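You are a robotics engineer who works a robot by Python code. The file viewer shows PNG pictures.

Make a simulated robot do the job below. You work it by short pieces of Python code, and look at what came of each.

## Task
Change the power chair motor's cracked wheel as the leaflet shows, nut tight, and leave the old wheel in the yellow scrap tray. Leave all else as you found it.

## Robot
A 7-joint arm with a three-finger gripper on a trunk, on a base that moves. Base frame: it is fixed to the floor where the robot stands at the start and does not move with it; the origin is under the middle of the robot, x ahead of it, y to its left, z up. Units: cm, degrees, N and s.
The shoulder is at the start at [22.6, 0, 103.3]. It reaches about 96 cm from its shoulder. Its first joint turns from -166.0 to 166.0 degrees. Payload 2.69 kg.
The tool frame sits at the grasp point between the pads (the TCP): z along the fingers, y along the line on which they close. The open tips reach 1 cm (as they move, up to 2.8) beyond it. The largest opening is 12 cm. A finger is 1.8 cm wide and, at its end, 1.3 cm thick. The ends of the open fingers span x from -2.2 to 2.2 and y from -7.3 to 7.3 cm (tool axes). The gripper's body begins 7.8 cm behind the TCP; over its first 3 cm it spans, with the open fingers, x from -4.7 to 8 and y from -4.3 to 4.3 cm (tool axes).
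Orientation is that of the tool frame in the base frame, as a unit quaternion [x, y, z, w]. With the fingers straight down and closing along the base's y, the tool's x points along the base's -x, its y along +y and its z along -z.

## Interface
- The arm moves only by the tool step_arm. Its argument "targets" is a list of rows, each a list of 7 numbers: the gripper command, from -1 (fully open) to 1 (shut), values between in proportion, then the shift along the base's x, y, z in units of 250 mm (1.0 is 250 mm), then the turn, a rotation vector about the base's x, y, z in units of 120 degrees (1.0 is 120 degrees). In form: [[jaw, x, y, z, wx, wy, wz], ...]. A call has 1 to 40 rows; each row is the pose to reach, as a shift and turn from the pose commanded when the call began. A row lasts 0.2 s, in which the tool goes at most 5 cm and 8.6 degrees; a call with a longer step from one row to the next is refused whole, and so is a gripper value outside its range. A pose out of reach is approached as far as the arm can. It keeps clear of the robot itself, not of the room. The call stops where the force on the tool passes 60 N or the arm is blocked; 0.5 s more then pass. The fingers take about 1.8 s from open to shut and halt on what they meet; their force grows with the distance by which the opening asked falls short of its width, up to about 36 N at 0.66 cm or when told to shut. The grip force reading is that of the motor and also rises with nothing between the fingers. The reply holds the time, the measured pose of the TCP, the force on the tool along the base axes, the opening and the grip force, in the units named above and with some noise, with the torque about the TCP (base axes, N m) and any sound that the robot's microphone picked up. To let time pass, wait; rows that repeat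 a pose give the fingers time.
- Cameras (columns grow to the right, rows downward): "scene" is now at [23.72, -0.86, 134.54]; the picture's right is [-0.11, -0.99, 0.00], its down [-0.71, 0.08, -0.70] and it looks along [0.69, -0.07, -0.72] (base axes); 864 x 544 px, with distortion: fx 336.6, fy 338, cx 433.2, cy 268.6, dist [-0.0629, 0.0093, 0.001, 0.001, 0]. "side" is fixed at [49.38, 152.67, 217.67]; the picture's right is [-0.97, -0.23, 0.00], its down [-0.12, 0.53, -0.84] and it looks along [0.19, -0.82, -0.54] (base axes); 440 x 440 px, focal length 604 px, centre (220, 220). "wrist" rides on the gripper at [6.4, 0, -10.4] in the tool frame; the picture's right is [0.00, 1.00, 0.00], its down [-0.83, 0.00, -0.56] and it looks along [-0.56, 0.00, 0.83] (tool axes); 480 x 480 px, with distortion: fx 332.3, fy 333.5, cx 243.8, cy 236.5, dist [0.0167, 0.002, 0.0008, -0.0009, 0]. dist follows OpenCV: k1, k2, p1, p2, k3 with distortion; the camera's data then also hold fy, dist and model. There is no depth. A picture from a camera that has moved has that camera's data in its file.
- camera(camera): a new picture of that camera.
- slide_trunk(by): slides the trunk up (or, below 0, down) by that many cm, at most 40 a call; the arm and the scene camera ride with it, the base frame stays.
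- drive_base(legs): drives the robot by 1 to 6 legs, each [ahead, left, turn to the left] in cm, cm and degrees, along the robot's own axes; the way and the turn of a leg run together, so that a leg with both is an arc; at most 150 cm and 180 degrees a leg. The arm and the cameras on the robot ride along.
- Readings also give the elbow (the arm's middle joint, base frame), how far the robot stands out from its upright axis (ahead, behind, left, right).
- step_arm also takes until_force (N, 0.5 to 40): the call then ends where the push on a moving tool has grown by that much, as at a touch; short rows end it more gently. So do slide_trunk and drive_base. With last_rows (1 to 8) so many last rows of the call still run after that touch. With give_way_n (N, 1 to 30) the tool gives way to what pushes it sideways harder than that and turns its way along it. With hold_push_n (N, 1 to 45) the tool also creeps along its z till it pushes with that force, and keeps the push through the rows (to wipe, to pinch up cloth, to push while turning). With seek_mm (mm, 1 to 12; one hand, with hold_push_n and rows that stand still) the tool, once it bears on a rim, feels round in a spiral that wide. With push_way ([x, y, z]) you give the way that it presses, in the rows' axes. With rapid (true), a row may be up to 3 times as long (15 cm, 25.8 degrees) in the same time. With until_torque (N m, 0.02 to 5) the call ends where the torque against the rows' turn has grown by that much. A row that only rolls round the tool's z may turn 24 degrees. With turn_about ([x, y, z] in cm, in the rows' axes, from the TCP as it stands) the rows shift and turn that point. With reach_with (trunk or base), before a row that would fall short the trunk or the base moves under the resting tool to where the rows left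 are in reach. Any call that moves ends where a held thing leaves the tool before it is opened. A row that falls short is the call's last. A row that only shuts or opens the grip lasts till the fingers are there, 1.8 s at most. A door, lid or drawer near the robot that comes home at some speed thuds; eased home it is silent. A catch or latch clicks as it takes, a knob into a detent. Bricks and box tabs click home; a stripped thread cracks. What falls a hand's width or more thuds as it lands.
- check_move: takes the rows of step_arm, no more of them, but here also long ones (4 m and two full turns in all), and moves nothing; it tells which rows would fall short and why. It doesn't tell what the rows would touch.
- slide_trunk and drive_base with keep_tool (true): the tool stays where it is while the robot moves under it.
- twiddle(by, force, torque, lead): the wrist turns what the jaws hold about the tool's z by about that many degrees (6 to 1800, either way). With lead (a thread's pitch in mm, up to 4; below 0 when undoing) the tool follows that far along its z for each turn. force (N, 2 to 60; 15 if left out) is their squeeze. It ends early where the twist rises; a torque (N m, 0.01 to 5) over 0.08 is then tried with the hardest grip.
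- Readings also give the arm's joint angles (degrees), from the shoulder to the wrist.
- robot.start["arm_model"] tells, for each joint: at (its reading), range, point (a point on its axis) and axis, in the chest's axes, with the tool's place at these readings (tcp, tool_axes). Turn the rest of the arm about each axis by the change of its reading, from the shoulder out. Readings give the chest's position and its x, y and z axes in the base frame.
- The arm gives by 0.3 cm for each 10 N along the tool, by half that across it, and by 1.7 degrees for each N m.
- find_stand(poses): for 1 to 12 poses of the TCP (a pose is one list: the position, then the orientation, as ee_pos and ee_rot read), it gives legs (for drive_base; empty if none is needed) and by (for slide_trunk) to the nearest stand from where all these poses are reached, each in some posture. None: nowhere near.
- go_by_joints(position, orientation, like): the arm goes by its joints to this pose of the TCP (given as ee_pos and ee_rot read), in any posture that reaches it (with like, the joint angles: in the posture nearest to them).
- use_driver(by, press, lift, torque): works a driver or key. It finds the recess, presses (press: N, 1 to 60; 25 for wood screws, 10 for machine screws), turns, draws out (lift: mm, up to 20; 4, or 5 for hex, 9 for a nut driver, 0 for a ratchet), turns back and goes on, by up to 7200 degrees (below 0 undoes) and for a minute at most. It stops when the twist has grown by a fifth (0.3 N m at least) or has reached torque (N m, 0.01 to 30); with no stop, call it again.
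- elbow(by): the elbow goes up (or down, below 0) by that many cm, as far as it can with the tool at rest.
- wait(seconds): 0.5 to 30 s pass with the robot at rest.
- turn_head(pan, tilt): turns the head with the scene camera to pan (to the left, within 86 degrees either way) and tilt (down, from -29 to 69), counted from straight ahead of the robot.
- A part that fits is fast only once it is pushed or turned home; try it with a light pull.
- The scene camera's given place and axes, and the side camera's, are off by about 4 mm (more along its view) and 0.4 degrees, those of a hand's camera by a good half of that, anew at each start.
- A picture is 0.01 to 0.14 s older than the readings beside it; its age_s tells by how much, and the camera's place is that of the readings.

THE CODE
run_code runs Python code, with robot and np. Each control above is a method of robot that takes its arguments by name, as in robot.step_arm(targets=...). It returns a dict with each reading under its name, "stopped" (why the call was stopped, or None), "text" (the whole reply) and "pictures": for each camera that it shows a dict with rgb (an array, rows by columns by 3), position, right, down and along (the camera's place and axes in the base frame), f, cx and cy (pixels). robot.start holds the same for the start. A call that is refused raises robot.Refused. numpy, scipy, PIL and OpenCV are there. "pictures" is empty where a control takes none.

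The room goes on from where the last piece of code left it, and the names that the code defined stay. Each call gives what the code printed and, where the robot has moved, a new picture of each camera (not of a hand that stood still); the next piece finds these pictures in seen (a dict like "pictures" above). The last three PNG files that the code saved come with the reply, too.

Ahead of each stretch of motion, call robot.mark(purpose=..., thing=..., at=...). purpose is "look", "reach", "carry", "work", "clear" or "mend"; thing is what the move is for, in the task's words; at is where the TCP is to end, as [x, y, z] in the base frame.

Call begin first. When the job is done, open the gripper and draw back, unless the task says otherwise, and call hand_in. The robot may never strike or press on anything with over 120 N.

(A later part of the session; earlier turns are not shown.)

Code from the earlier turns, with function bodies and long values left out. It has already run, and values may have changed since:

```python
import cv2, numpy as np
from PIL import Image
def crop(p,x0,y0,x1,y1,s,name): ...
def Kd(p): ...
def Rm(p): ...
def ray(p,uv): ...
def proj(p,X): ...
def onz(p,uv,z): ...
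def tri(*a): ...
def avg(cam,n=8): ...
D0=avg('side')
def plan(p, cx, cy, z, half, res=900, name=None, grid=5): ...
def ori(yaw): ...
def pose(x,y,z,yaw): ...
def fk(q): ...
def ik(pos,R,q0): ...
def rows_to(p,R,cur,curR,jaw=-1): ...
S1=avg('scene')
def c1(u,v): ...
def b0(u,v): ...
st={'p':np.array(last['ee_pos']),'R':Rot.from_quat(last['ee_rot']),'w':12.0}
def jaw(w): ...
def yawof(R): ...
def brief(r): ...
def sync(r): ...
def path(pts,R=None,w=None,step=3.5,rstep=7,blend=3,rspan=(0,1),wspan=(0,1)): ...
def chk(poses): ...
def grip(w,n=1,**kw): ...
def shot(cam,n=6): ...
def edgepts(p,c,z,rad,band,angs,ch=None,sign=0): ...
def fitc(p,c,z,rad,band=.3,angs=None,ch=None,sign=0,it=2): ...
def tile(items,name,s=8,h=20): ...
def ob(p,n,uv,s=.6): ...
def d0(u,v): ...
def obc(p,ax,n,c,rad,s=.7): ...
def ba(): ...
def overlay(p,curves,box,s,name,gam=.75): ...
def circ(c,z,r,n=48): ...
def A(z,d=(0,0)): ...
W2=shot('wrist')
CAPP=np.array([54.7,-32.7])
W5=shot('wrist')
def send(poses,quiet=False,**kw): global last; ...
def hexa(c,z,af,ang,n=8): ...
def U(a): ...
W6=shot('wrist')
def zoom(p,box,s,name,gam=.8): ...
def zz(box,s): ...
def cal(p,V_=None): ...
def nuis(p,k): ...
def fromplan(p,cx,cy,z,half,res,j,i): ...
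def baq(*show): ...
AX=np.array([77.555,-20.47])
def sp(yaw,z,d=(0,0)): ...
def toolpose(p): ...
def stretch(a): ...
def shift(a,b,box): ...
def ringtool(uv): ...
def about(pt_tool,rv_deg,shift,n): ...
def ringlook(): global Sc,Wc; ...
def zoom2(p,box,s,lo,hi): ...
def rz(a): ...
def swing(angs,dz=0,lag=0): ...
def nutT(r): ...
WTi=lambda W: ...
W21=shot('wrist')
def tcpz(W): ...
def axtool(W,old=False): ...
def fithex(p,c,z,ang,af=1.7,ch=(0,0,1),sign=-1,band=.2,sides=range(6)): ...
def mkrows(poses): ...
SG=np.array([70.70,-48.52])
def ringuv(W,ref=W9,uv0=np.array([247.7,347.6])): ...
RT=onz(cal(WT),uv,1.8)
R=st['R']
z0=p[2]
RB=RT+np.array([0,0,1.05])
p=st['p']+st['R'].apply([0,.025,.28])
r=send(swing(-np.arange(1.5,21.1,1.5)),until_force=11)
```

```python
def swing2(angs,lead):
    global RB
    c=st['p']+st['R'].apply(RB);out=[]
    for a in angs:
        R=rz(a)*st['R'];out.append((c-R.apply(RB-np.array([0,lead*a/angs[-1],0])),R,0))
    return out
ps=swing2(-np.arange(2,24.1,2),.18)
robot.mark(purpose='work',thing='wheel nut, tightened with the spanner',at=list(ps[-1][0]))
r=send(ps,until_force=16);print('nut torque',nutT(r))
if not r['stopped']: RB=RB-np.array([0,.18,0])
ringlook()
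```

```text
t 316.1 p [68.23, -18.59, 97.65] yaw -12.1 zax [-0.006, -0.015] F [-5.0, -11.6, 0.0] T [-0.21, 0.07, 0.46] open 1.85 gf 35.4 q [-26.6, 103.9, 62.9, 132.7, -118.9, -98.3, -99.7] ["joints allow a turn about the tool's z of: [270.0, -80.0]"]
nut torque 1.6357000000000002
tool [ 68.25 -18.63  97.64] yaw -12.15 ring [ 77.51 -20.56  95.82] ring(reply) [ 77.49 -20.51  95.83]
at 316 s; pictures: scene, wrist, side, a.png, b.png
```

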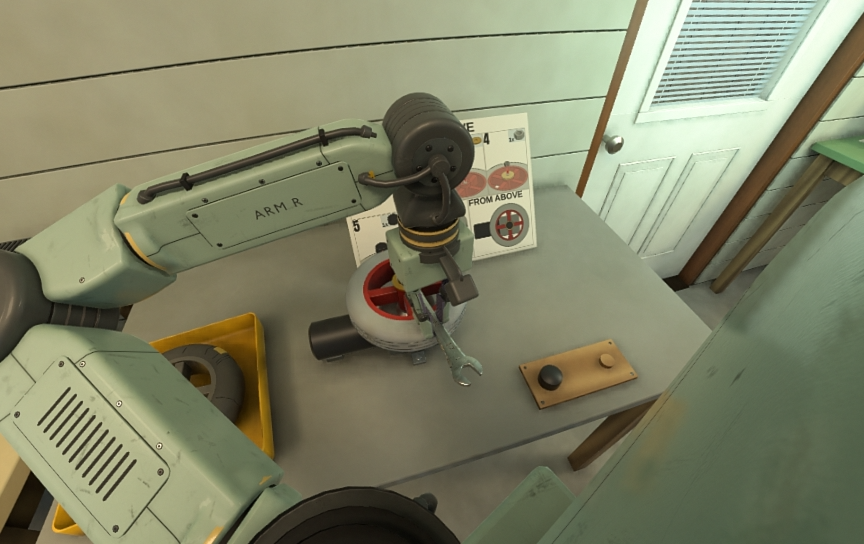

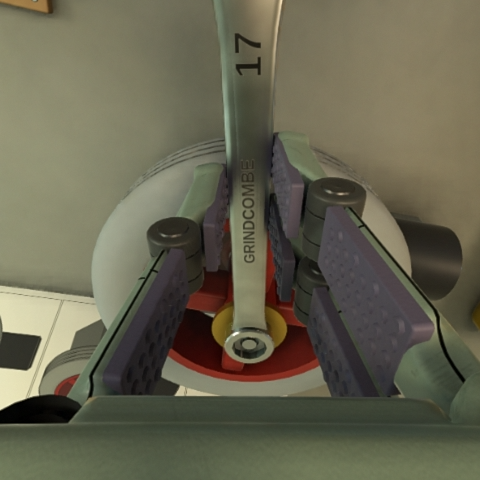

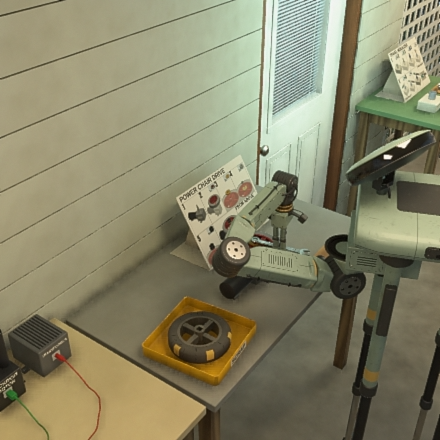

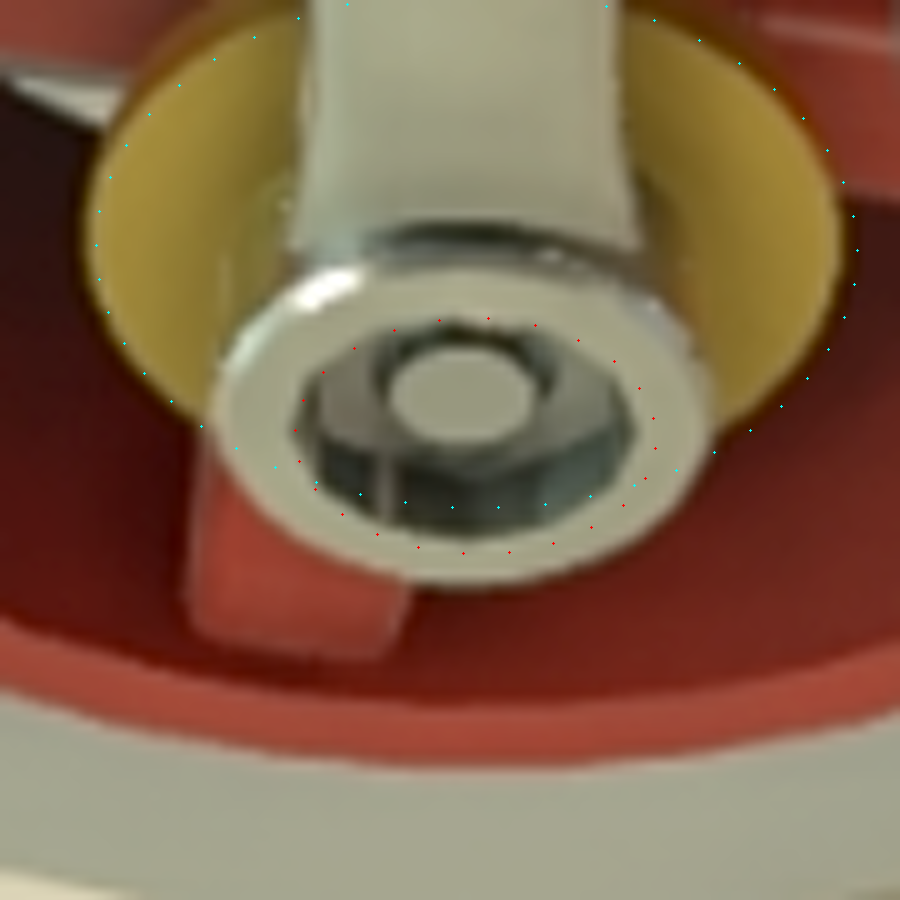

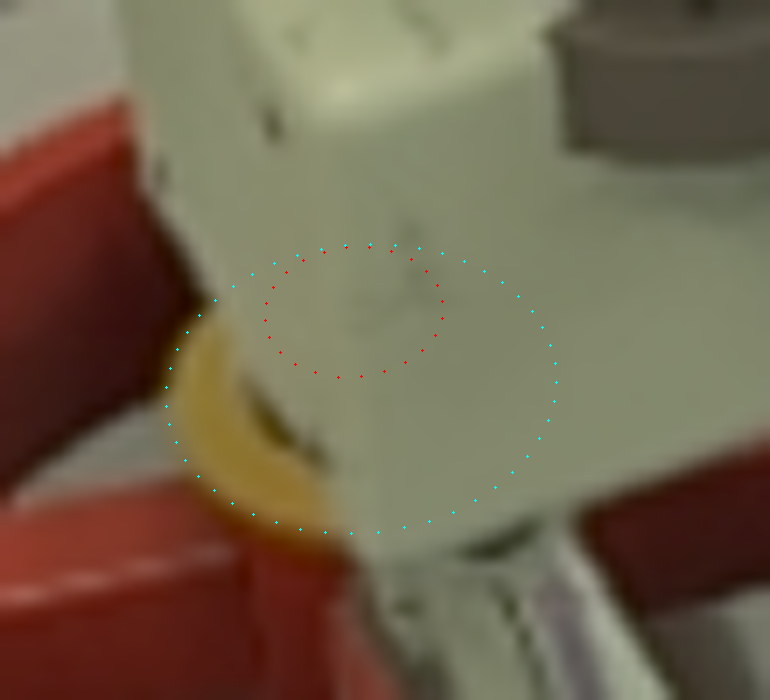

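```python
ps=swing2(-np.arange(2,28.1,2),.16);chk(ps)
robot.mark(purpose='work',thing='wheel nut, tightened with the spanner',at=list(ps[-1][0]))
r=send(ps,until_force=16);print('nut torque',nutT(r))
if not r['stopped']: RB=RB-np.array([0,.16,0])
ringlook()
```

```text
14 every row is in reach
t 319.4 p [70.27, -14.43, 97.7] yaw -40.3 zax [-0.013, -0.017] F [-12.6, -13.2, -0.8] T [-0.26, 0.16, 0.58] open 1.85 gf 36.8 q [-35.8, 103.2, 61.8, 134.2, -120.0, -98.8, -64.0] ["joints allow a turn about the tool's z of: [240.0, -120.0]"]
nut torque 2.3026600000000013
tool [ 70.25 -14.36  97.7 ] yaw -40.37 ring [ 77.49 -20.44  95.88] ring(reply) [ 77.52 -20.52  95.91]
at 319 s; pictures: scene, wrist, side, a.png, b.png
```

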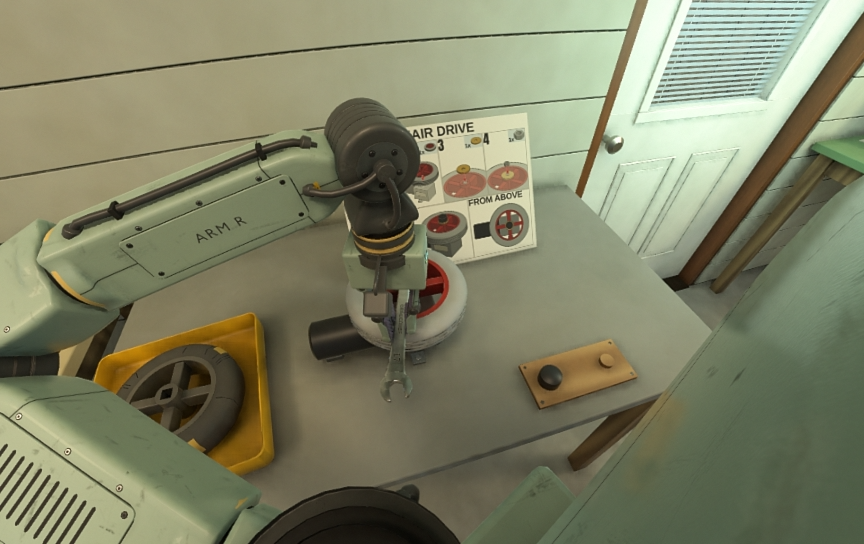

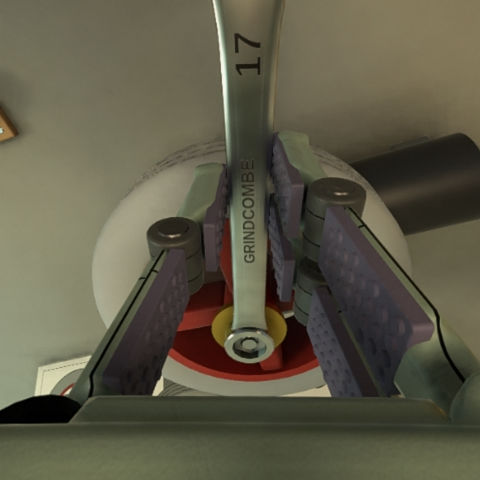

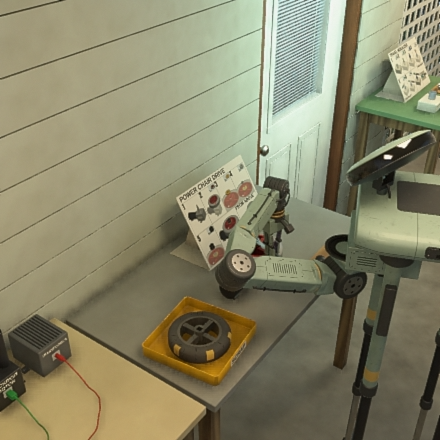

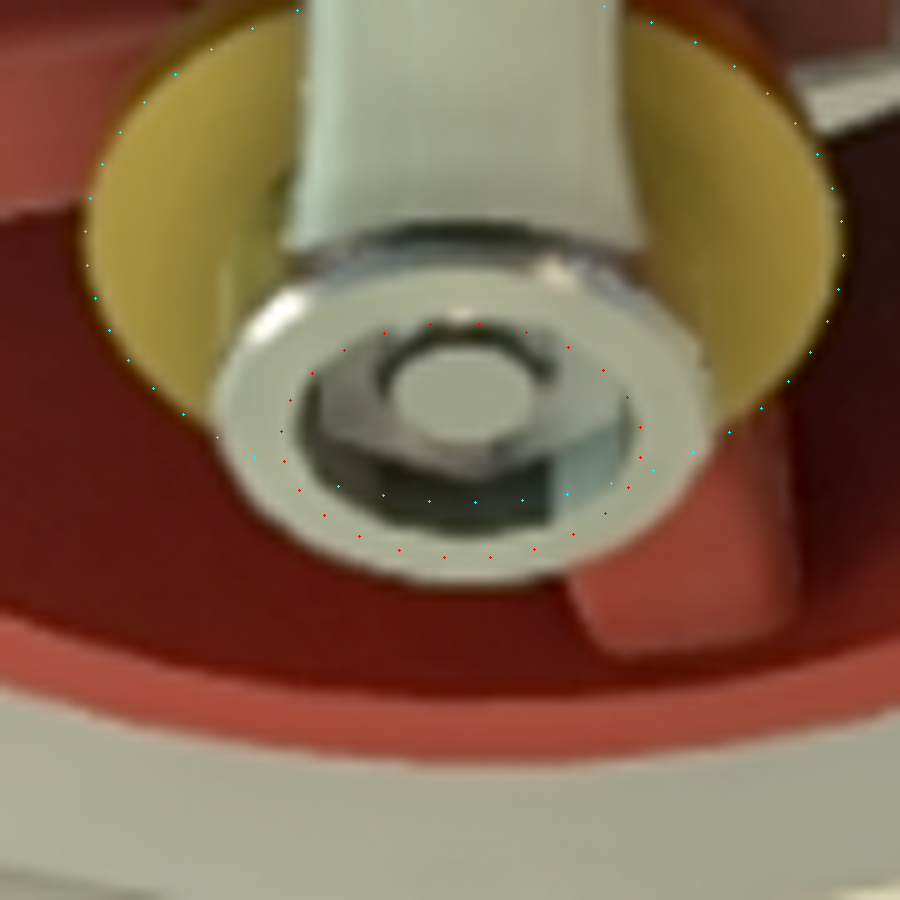

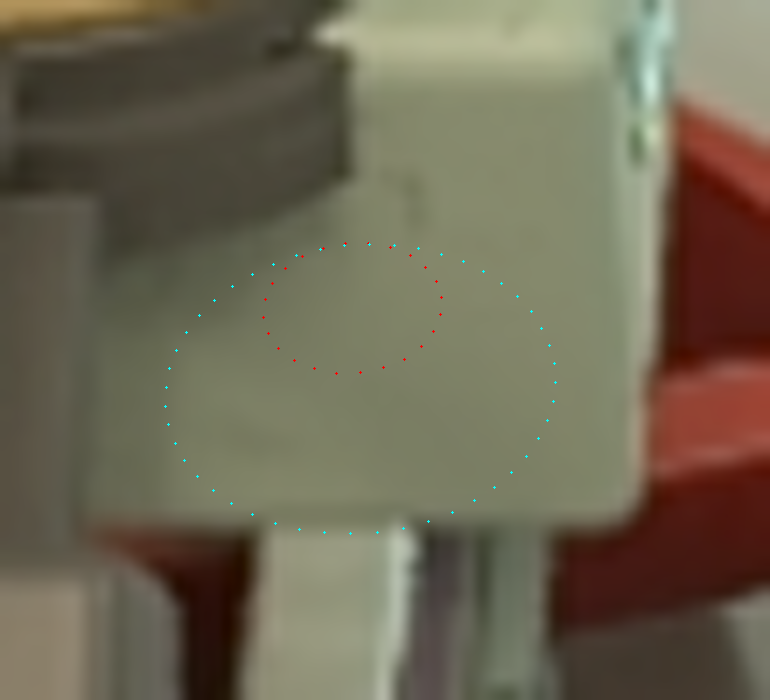

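```python
robot.mark(purpose='carry',thing='spanner, back to its place',at=[*SG,82.9])
r=send(swing2(np.array([1,2,3,3.8]),-.32));RB=RB+np.array([0,.32,0]);print(nutT(r))
if np.hypot(*r['wrist_force'][:2])<4 and abs(nutT(r))<.3:
    r=send(path([st['p']+[0,0,2.4]],step=.6),until_force=6)
W52=shot('wrist',8);print(ringuv(W52));crop(W52,130,60,370,400,3,'a.png')
```

```text
t 320.6 p [69.97, -14.68, 97.66] yaw -37.7 zax [-0.005, 0.004] F [-2.4, 1.0, -0.3] T [-0.05, 0.03, -0.06] open 1.81 gf 35.9 q [-34.8, 104.7, 62.4, 134.1, -120.2, -98.4, -67.5] ["joints allow a turn about the tool's z of: [240.0, -110.0]"]
0.0031099999999998906
t 322.4 p [70.1, -14.82, 99.95] yaw -37.6 zax [-0.004, 0.001] F [-0.3, 1.2, -1.8] T [-0.02, -0.01, 0.01] open 1.81 gf 36.1 q [-34.4, 106.1, 59.5, 131.7, -122.9, -100.3, -67.3] ["joints allow a turn about the tool's z of: [240.0, -110.0]"]
(array([243.1 , 351.14]), 0.38680319549661685)
at 322 s; pictures: scene, wrist, side, a.png
```

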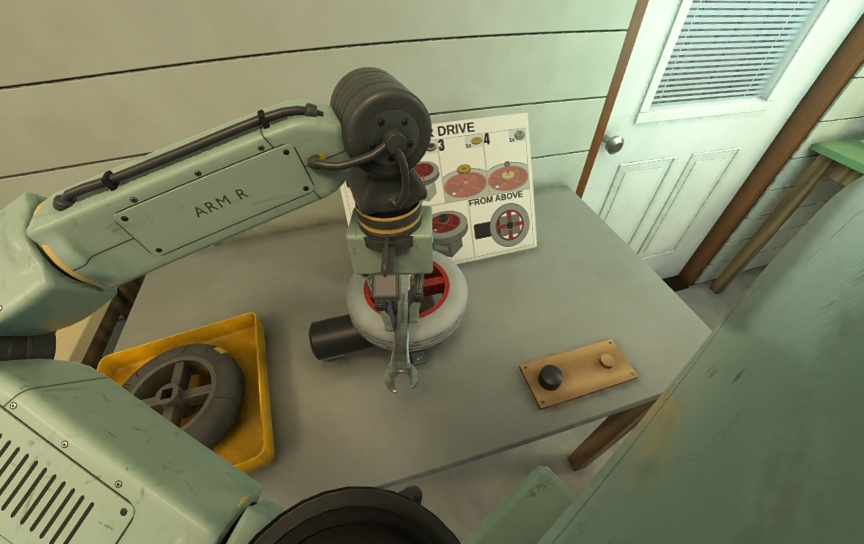

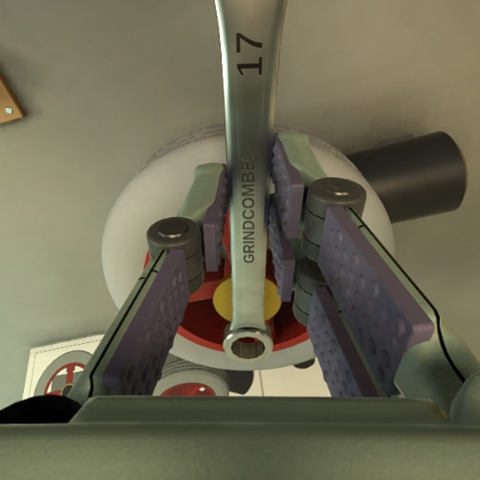

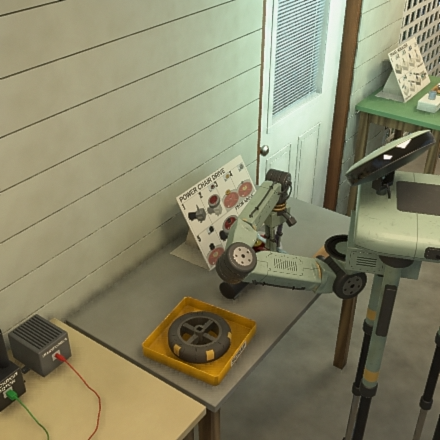

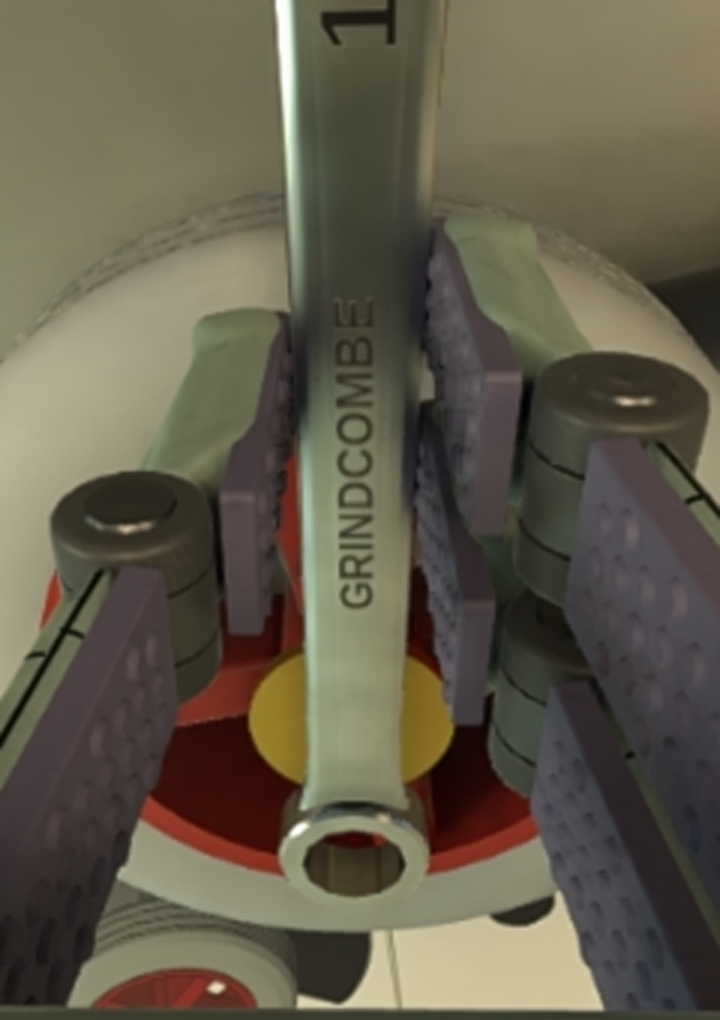

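```python
ps=path([[*SG,100],[*SG,84.1]],70.1,blend=7,rspan=(0,.8),rstep=8.2);chk(ps)
send(ps)
r=send([([*SG,z],ori(70.1),0) for z in np.arange(83.85,82.65,-.15)],until_force=5)
W53=shot('wrist',6)
```

```text
19 every row is in reach
t 326.5 p [70.69, -48.51, 83.97] yaw 70.2 zax [0.002, 0.001] F [-0.5, 1.4, -1.5] T [0.01, 0.01, 0.04] open 1.81 gf 35.8 q [25.6, 115.5, 113.1, 86.8, -118.4, -70.8, -172.2] ["joints allow a turn about the tool's z of: [350.0, 0.0]"]
t 328.9 p [70.67, -48.52, 82.84] yaw 70.2 zax [0.001, 0.006] F [-0.1, 0.1, 0.7] T [0.12, -0.08, -0.02] open 1.81 gf 35.8 q [26.2, 115.1, 114.6, 86.8, -118.3, -69.6, -172.3] ["joints allow a turn about the tool's z of: [350.0, 0.0]", "stopped in row 8: the force on the tool changed by as much as was asked; the commanded pose now lies on the row's line, as far along as the tool got"]
at 329 s; pictures: scene, wrist, side
```

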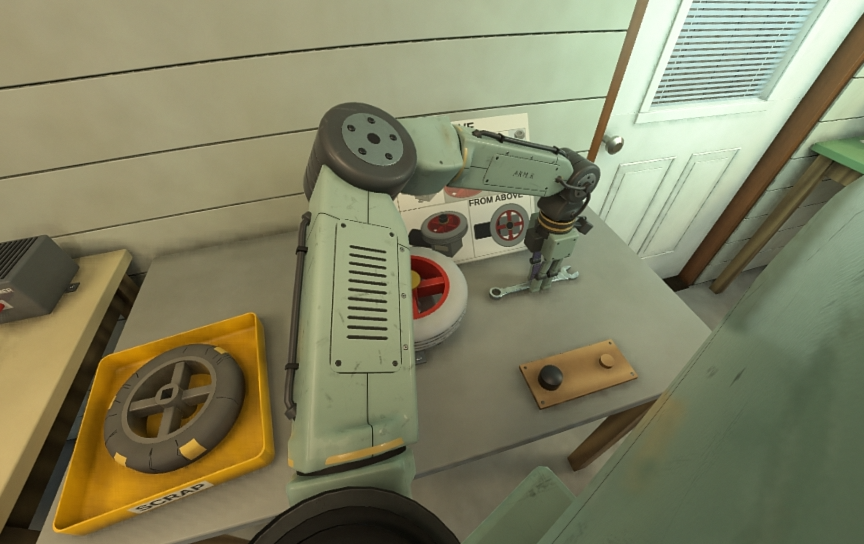

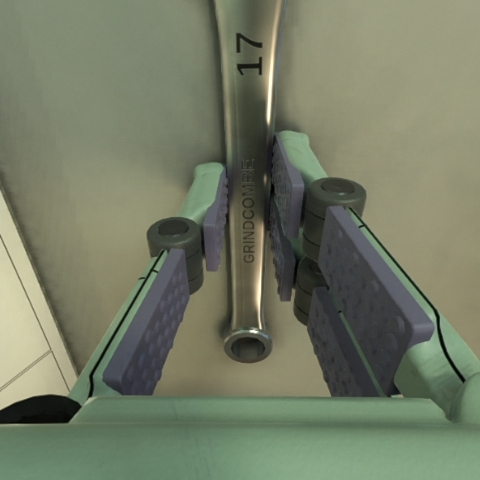

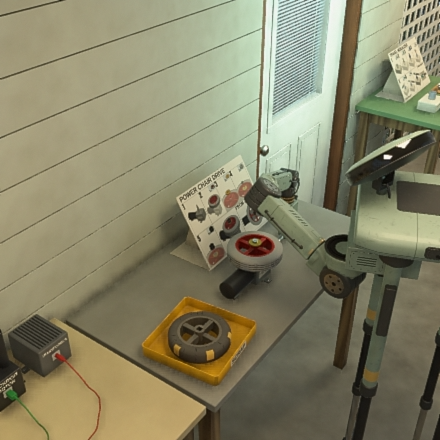

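```python
robot.mark(purpose='clear',thing='spanner',at=list(st['p']))
p=st['p']+[0,0,.08];send([(p,st['R'],3.0)]*3)
cc_,rc=fitc(cal(W21),CAPP,82.8,1.8,.4,np.arange(180,330,3),sign=1)
cc2,rc=fitc(cal(W6),CAPP,82.8,1.8,.4,np.arange(170,350,3),sign=1)
CP=(cc_[:2]+cc2[:2])/2 if np.linalg.norm(cc_-cc2)<.5 else CAPP
print(CP)
ps=path([[*SG,90],[*CP,90],[*CP,84.7]],-27,5.2,blend=3.5,rspan=(.13,.85),wspan=(.13,.7),rstep=8.2)+[([*CP,z],ori(-27),5.2) for z in (84.1,83.75)];chk(ps)
robot.mark(purpose='reach',thing='cap',at=[*CP,83.75])
send(ps)
W54=shot('wrist',8);S19=shot('scene',20)
for W in (W2,W6,W54): fitc(WTi(W),(0,0),1.0,1.8,.3,np.arange(115,245,3),sign=1 if W is not W2 else 0)
Image.fromarray(np.hstack([cv2.resize(W['rgb'][110:270,180:320],None,fx=4,fy=4,interpolation=cv2.INTER_CUBIC) for W in (W6,W54)])).save('a.png')
i=stretch(plan(cal(S19),*AX,95.46,2.4,840,grid=0)).copy()
for a in np.arange(0,360,60)+24.5:
    u=U(a)*.981*175;cv2.circle(i,(int(420-u[1]),int(420-u[0])),2,(255,0,0),-1)
Image.fromarray(i).save('b.png')
```

```text
t 329.8 p [70.69, -48.47, 83.0] yaw 70.2 zax [-0.002, -0.001] F [-0.4, 0.1, 0.1] T [-0.02, -0.04, -0.01] open 2.96 gf 0.1 q [25.7, 115.1, 114.3, 87.1, -118.4, -69.3, -172.2] ['mean force: [0.53, 0.16, 0.35]', "joints allow a turn about the tool's z of: [350.0, 0.0]"]
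circle [54.851, -32.78, 1.953] z 82.8 n 50 med 0.028
circle [54.719, -32.819, 1.748] z 82.8 n 60 med 0.001
[ 54.78 -32.8 ]
21 every row is in reach
t 334.5 p [55.0, -32.92, 83.71] yaw -26.6 zax [0.003, -0.007] F [0.3, 0.4, 0.4] T [0.01, -0.01, 0.01] open 5.16 gf 0.0 q [11.2, 101.1, 88.6, 129.8, -99.1, -83.8, -113.9] ["joints allow a turn about the tool's z of: [280.0, -60.0]"]
circle [-0.019, -0.005, 1.798] z 1.0 n 44 med 0.005
circle [-0.022, 0.009, 1.779] z 1.0 n 44 med 0.005
circle [-0.436, -0.015, 1.536] z 1.0 n 43 med 0.054
at 334 s; pictures: scene, wrist, side, a.png, b.png
```

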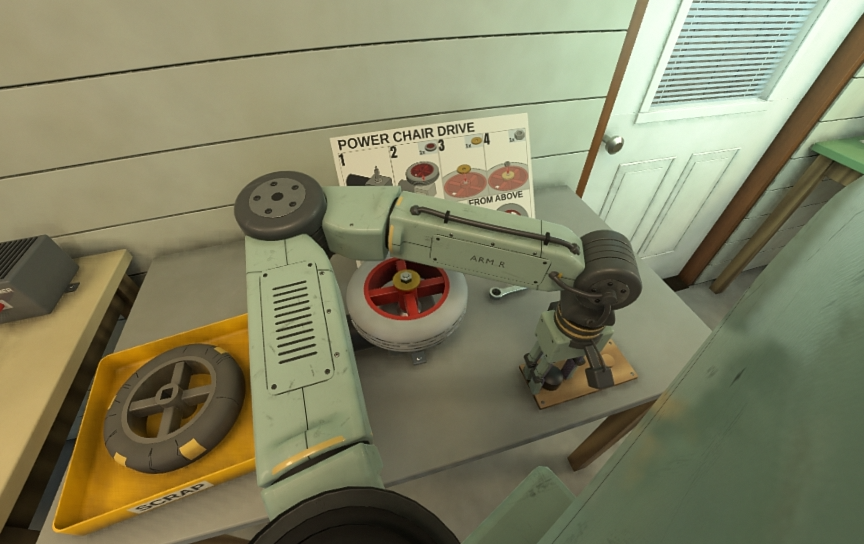

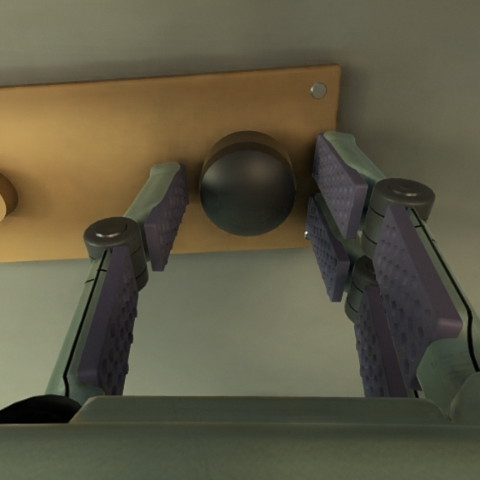

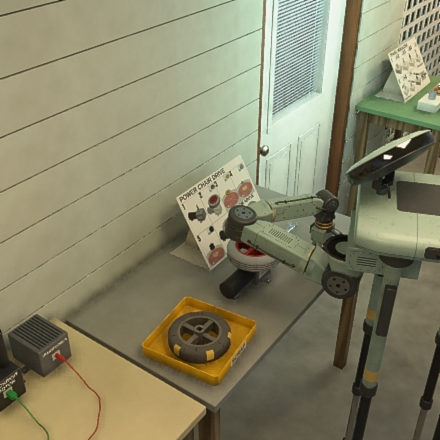

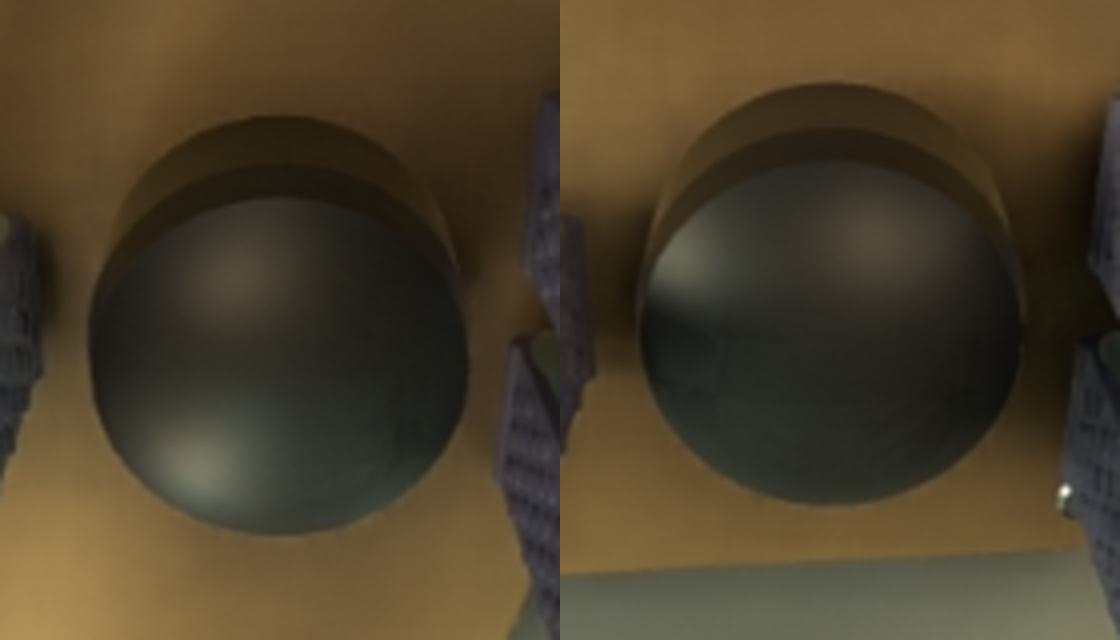

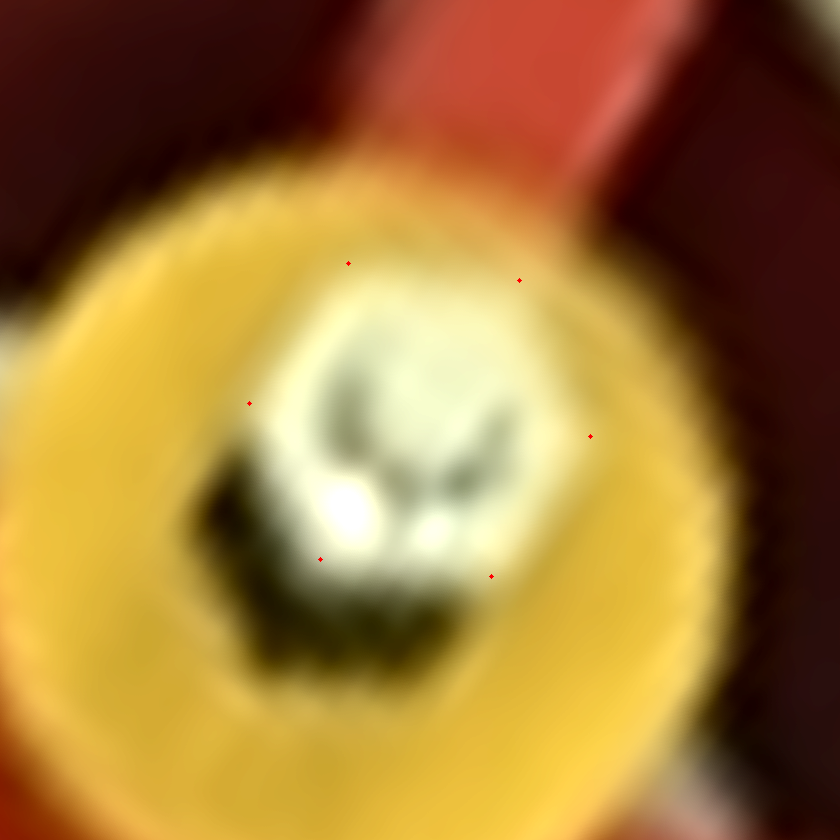

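```python
p=st['p']+st['R'].apply([.23,-.04,.03])
send([(p,st['R'],4.8),(p,st['R'],4.5),(p,st['R'],4.4),(p,st['R'],2.9)])
W55=shot('wrist',8)
for W in (W5,W55): fitc(WTi(W),(0,0),1.0,1.8,.25,np.arange(125,235,3),sign=1)
Image.fromarray(np.hstack([cv2.resize(W['rgb'][110:270,180:320],None,fx=4,fy=4,interpolation=cv2.INTER_CUBIC) for W in (W5,W55)])).save('a.png')
```

```text
t 336.3 p [54.63, -32.85, 83.73] yaw -26.6 zax [0.003, -0.007] F [0.1, 0.0, -0.3] T [-0.04, -0.01, -0.01] open 3.71 gf 34.9 q [11.4, 101.1, 88.6, 130.0, -99.1, -83.8, -114.3] ['mean force: [-0.14, 0.19, -0.06]', "joints allow a turn about the tool's z of: [280.0, -60.0]"]
circle [-0.012, -0.005, 1.795] z 1.0 n 37 med 0.004
circle [0.111, 0.036, 1.788] z 1.0 n 37 med 0.005
at 336 s; pictures: scene, wrist, side, a.png
```

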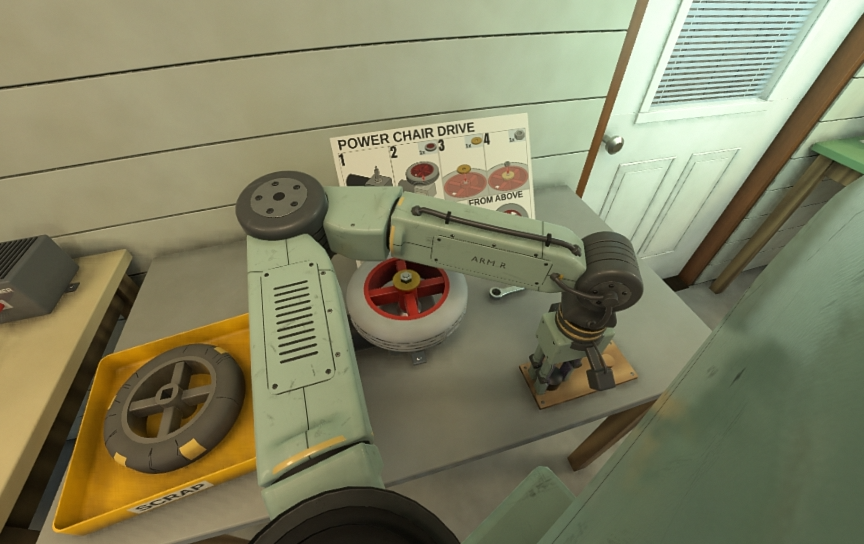

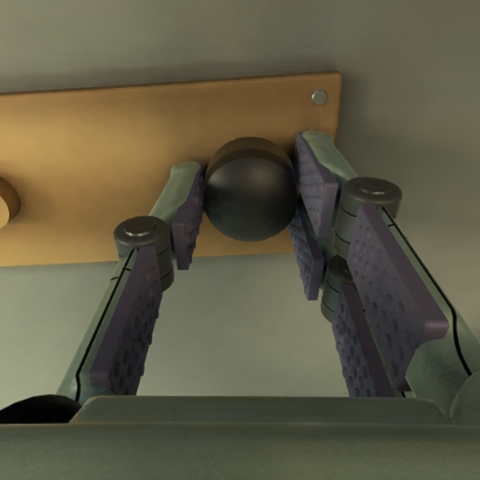

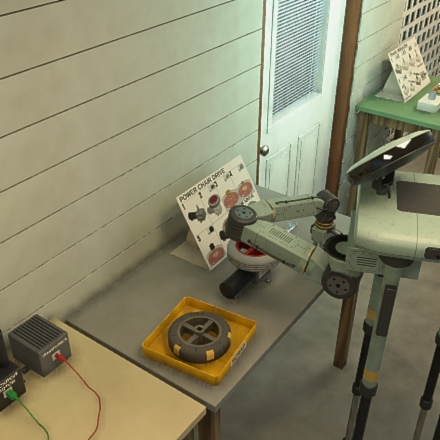

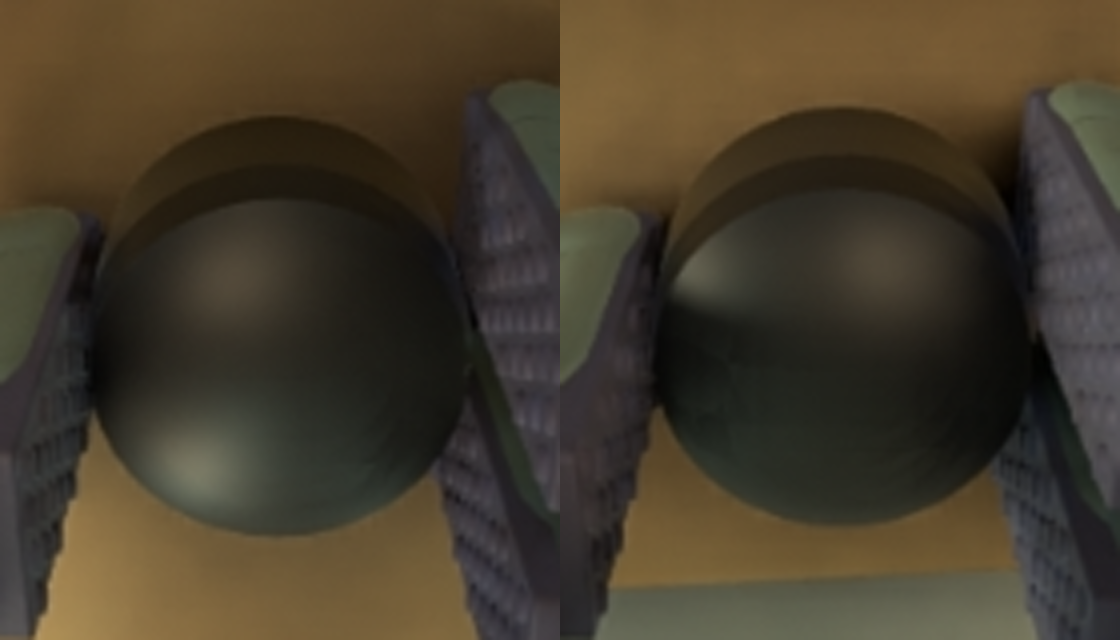

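```python
REFC=axtool(W2,True)
xy=np.array([77.58,-20.40])-ori(-67).apply([.10,.04,0])[:2]
p=st['p']
ps=path([[*p[:2],91],[p[0]+5,p[1]+2.7,100.8],[*xy,101.6],[*xy,99.9]],-66.8,blend=4,rspan=(.1,.9))+[([*xy,z],ori(-66.8),2.9) for z in (99.4,99.1)]
robot.mark(purpose='carry',thing='cap, onto the nut',at=[*xy,97.65])
send(ps)
W56=shot('wrist',8);c=axtool(W56);fitc(WTi(W56),(0,0),1.0,1.8,.25,np.arange(125,235,3),ch=(1,0,0),sign=1)
print(st['p'],toolpose(W56)[0])
```

```text
circle [-0.048, -0.004, 6.949] z 4.379703984523331 n 69 med 0.009
 axle in tool [-0.049, -0.004, 4.381]
t 339.8 p [77.72, -20.49, 99.08] yaw -66.6 zax [-0.003, -0.001] F [0.6, 0.6, 0.3] T [-0.03, 0.02, 0.0] open 3.71 gf 35.4 q [-24.8, 104.7, 68.1, 116.9, -113.6, -101.8, -30.8] ["joints allow a turn about the tool's z of: [200.0, -150.0]"]
circle [0.104, -0.026, 6.918] z 5.863430222790456 n 73 med 0.012
 axle in tool [0.076, -0.025, 5.938]
circle [0.193, 0.044, 1.794] z 1.0 n 36 med 0.006
[ 77.58 -20.51  99.1 ] [ 77.76 -20.54  99.23]
at 340 s; pictures: scene, wrist, side
```

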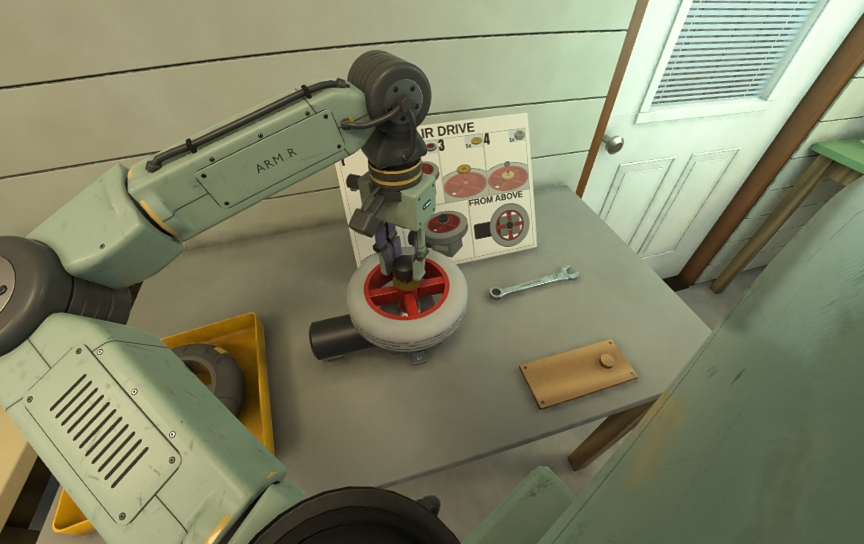

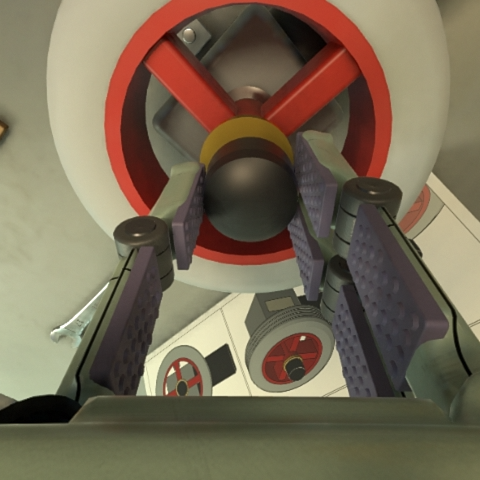

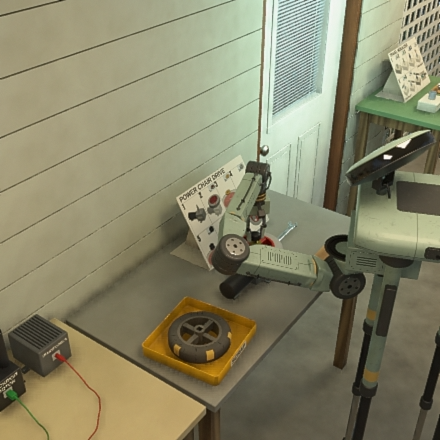

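```python
xy=(st['p']+st['R'].apply([-.02,-.07,0]))[:2]
robot.mark(purpose='work',thing='cap, pressed onto the nut',at=[*xy,97.6])
r=send([([*xy,z],st['R'],2.9) for z in np.arange(98.95,96.9,-.15)],until_force=18)
W57=shot('wrist',8);c=axtool(W57);fitc(WTi(W57),(0,0),1.0,1.8,.25,np.arange(125,235,3),ch=(1,0,0),sign=1)
Image.fromarray(np.hstack([cv2.resize(W['rgb'][90:270,180:320],None,fx=4,fy=4,interpolation=cv2.INTER_CUBIC) for W in (W2,W57)])).save('a.png')
```

```text
t 343.4 p [77.54, -20.43, 97.77] yaw -66.6 zax [-0.003, -0.001] F [-2.5, 2.6, 3.4] T [-0.05, 0.03, 0.01] open 3.71 gf 35.0 q [-24.8, 103.4, 69.3, 118.2, -112.1, -101.1, -31.4] ["joints allow a turn about the tool's z of: [200.0, -150.0]", 'heard: snap', "stopped in row 14: the force on the tool changed by as much as was asked; the commanded pose now lies on the row's line, as far along as the tool got"]
circle [-0.001, 0.079, 6.981] z 4.537560785585825 n 72 med 0.01
 axle in tool [0.026, 0.077, 4.473]
circle [0.164, 0.042, 1.764] z 1.0 n 37 med 0.007
at 343 s; pictures: scene, wrist, side, a.png
```

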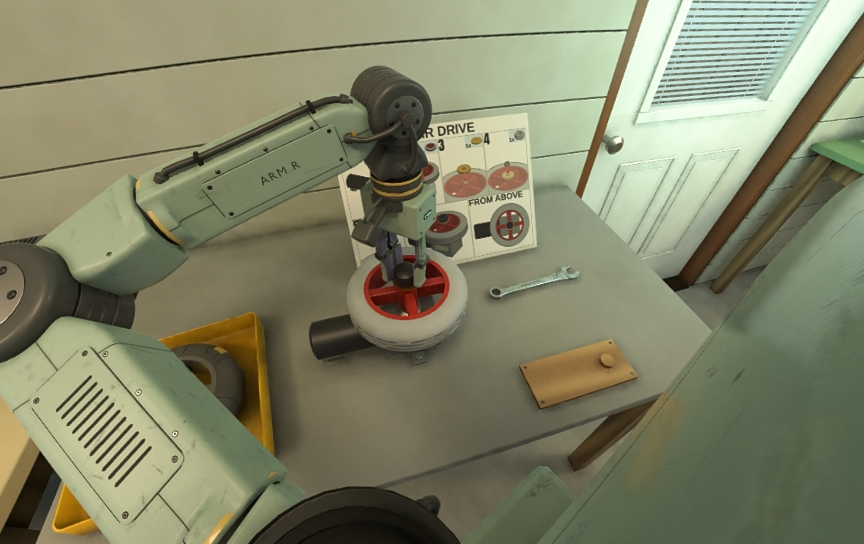

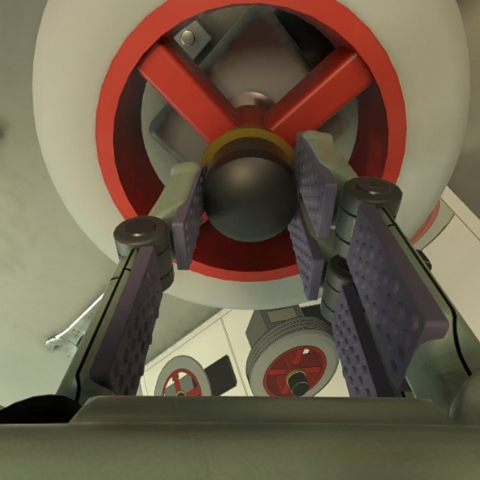

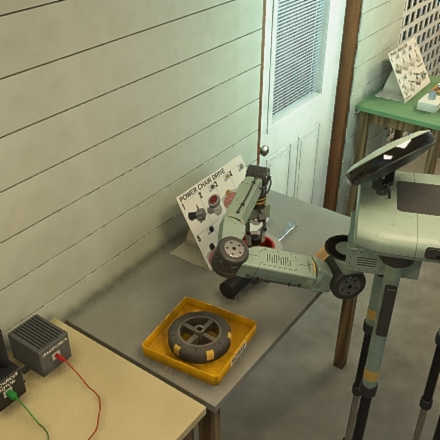

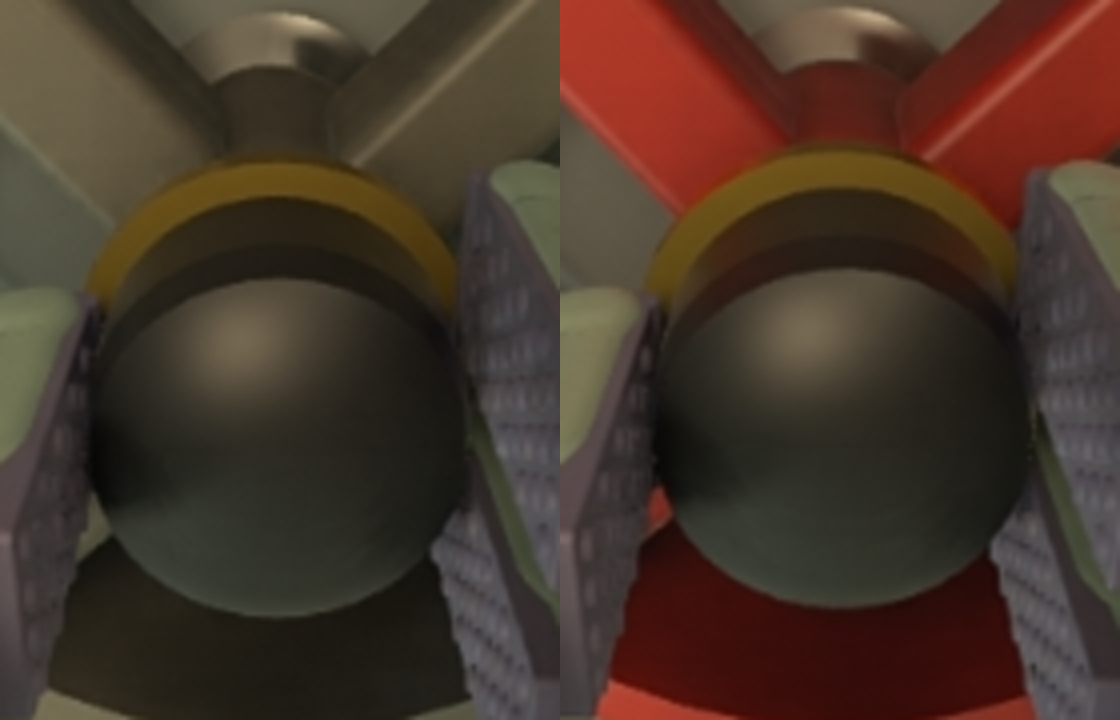

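```python
p=st['p'].copy()
robot.mark(purpose='work',thing='cap, checked with a light pull',at=list(p+[0,0,.2]))
r=send([(p+[0,0,d],st['R'],2.9) for d in (.1,.2,.2,.2)])
W58=shot('wrist',8);c=axtool(W58)
```

```text
t 344.3 p [77.54, -20.43, 97.76] yaw -66.6 zax [-0.003, 0.002] F [-0.3, 3.6, -2.7] T [0.03, 0.01, 0.03] open 3.71 gf 35.1 q [-24.8, 103.4, 69.3, 118.2, -112.1, -101.1, -31.4] ['mean force: [-1.11, 3.83, -2.11]', "joints allow a turn about the tool's z of: [200.0, -150.0]"]
circle [-0.004, 0.078, 6.981] z 4.534892467728653 n 70 med 0.009
 axle in tool [0.023, 0.077, 4.471]
at 344 s; pictures: scene, wrist, side
```

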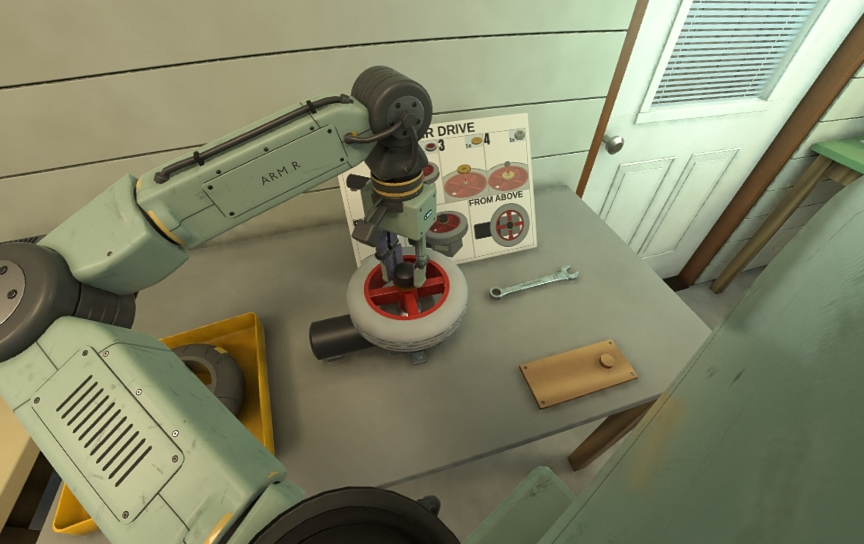

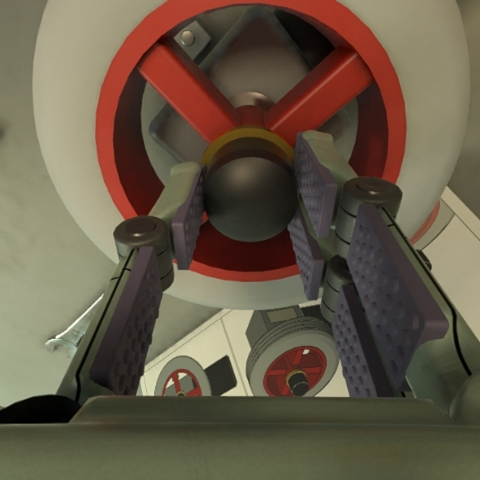

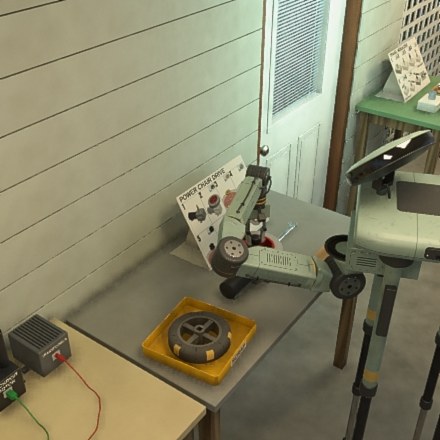

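```python
robot.mark(purpose='clear',thing='cap',at=[82,2,106])
grip(5.4)
p=st['p'].copy()
ps=path([[*p[:2],105],[82,2,106]],w=12,blend=4,wspan=(.05,1));chk(ps)
send(ps)
S20=shot('scene',12);D2=shot('side',8)
Image.fromarray(np.hstack([cv2.resize(W['rgb'][235:370,340:480],None,fx=4.5,fy=4.5,interpolation=cv2.INTER_CUBIC) for W in (S1,S20)])).save('a.png')
Image.fromarray(np.hstack([cv2.resize(W['rgb'][140:400,110:370],None,fx=2.5,fy=2.5,interpolation=cv2.INTER_CUBIC) for W in (D0,D2)])).save('b.png')
```

```text
t 345.5 p [77.54, -20.42, 97.77] yaw -66.6 zax [-0.003, -0.001] F [-0.1, 0.5, 0.5] T [-0.01, 0.0, 0.0] open 5.39 gf 0.0 q [-24.9, 103.3, 69.3, 118.3, -112.1, -101.1, -31.4] ['mean force: [-0.28, 0.32, 0.11]', "joints allow a turn about the tool's z of: [200.0, -150.0]"]
11 every row is in reach
t 348.1 p [82.06, 2.14, 106.02] yaw -66.7 zax [-0.003, -0.001] F [0.6, 0.6, 0.0] T [-0.03, 0.01, 0.01] open 11.98 gf 0.0 q [-61.8, 108.7, 58.5, 115.9, -122.0, -107.7, 2.2] ["joints allow a turn about the tool's z of: [170.0, -60.0]"]
at 348 s; pictures: scene, wrist, side, a.png, b.png
```

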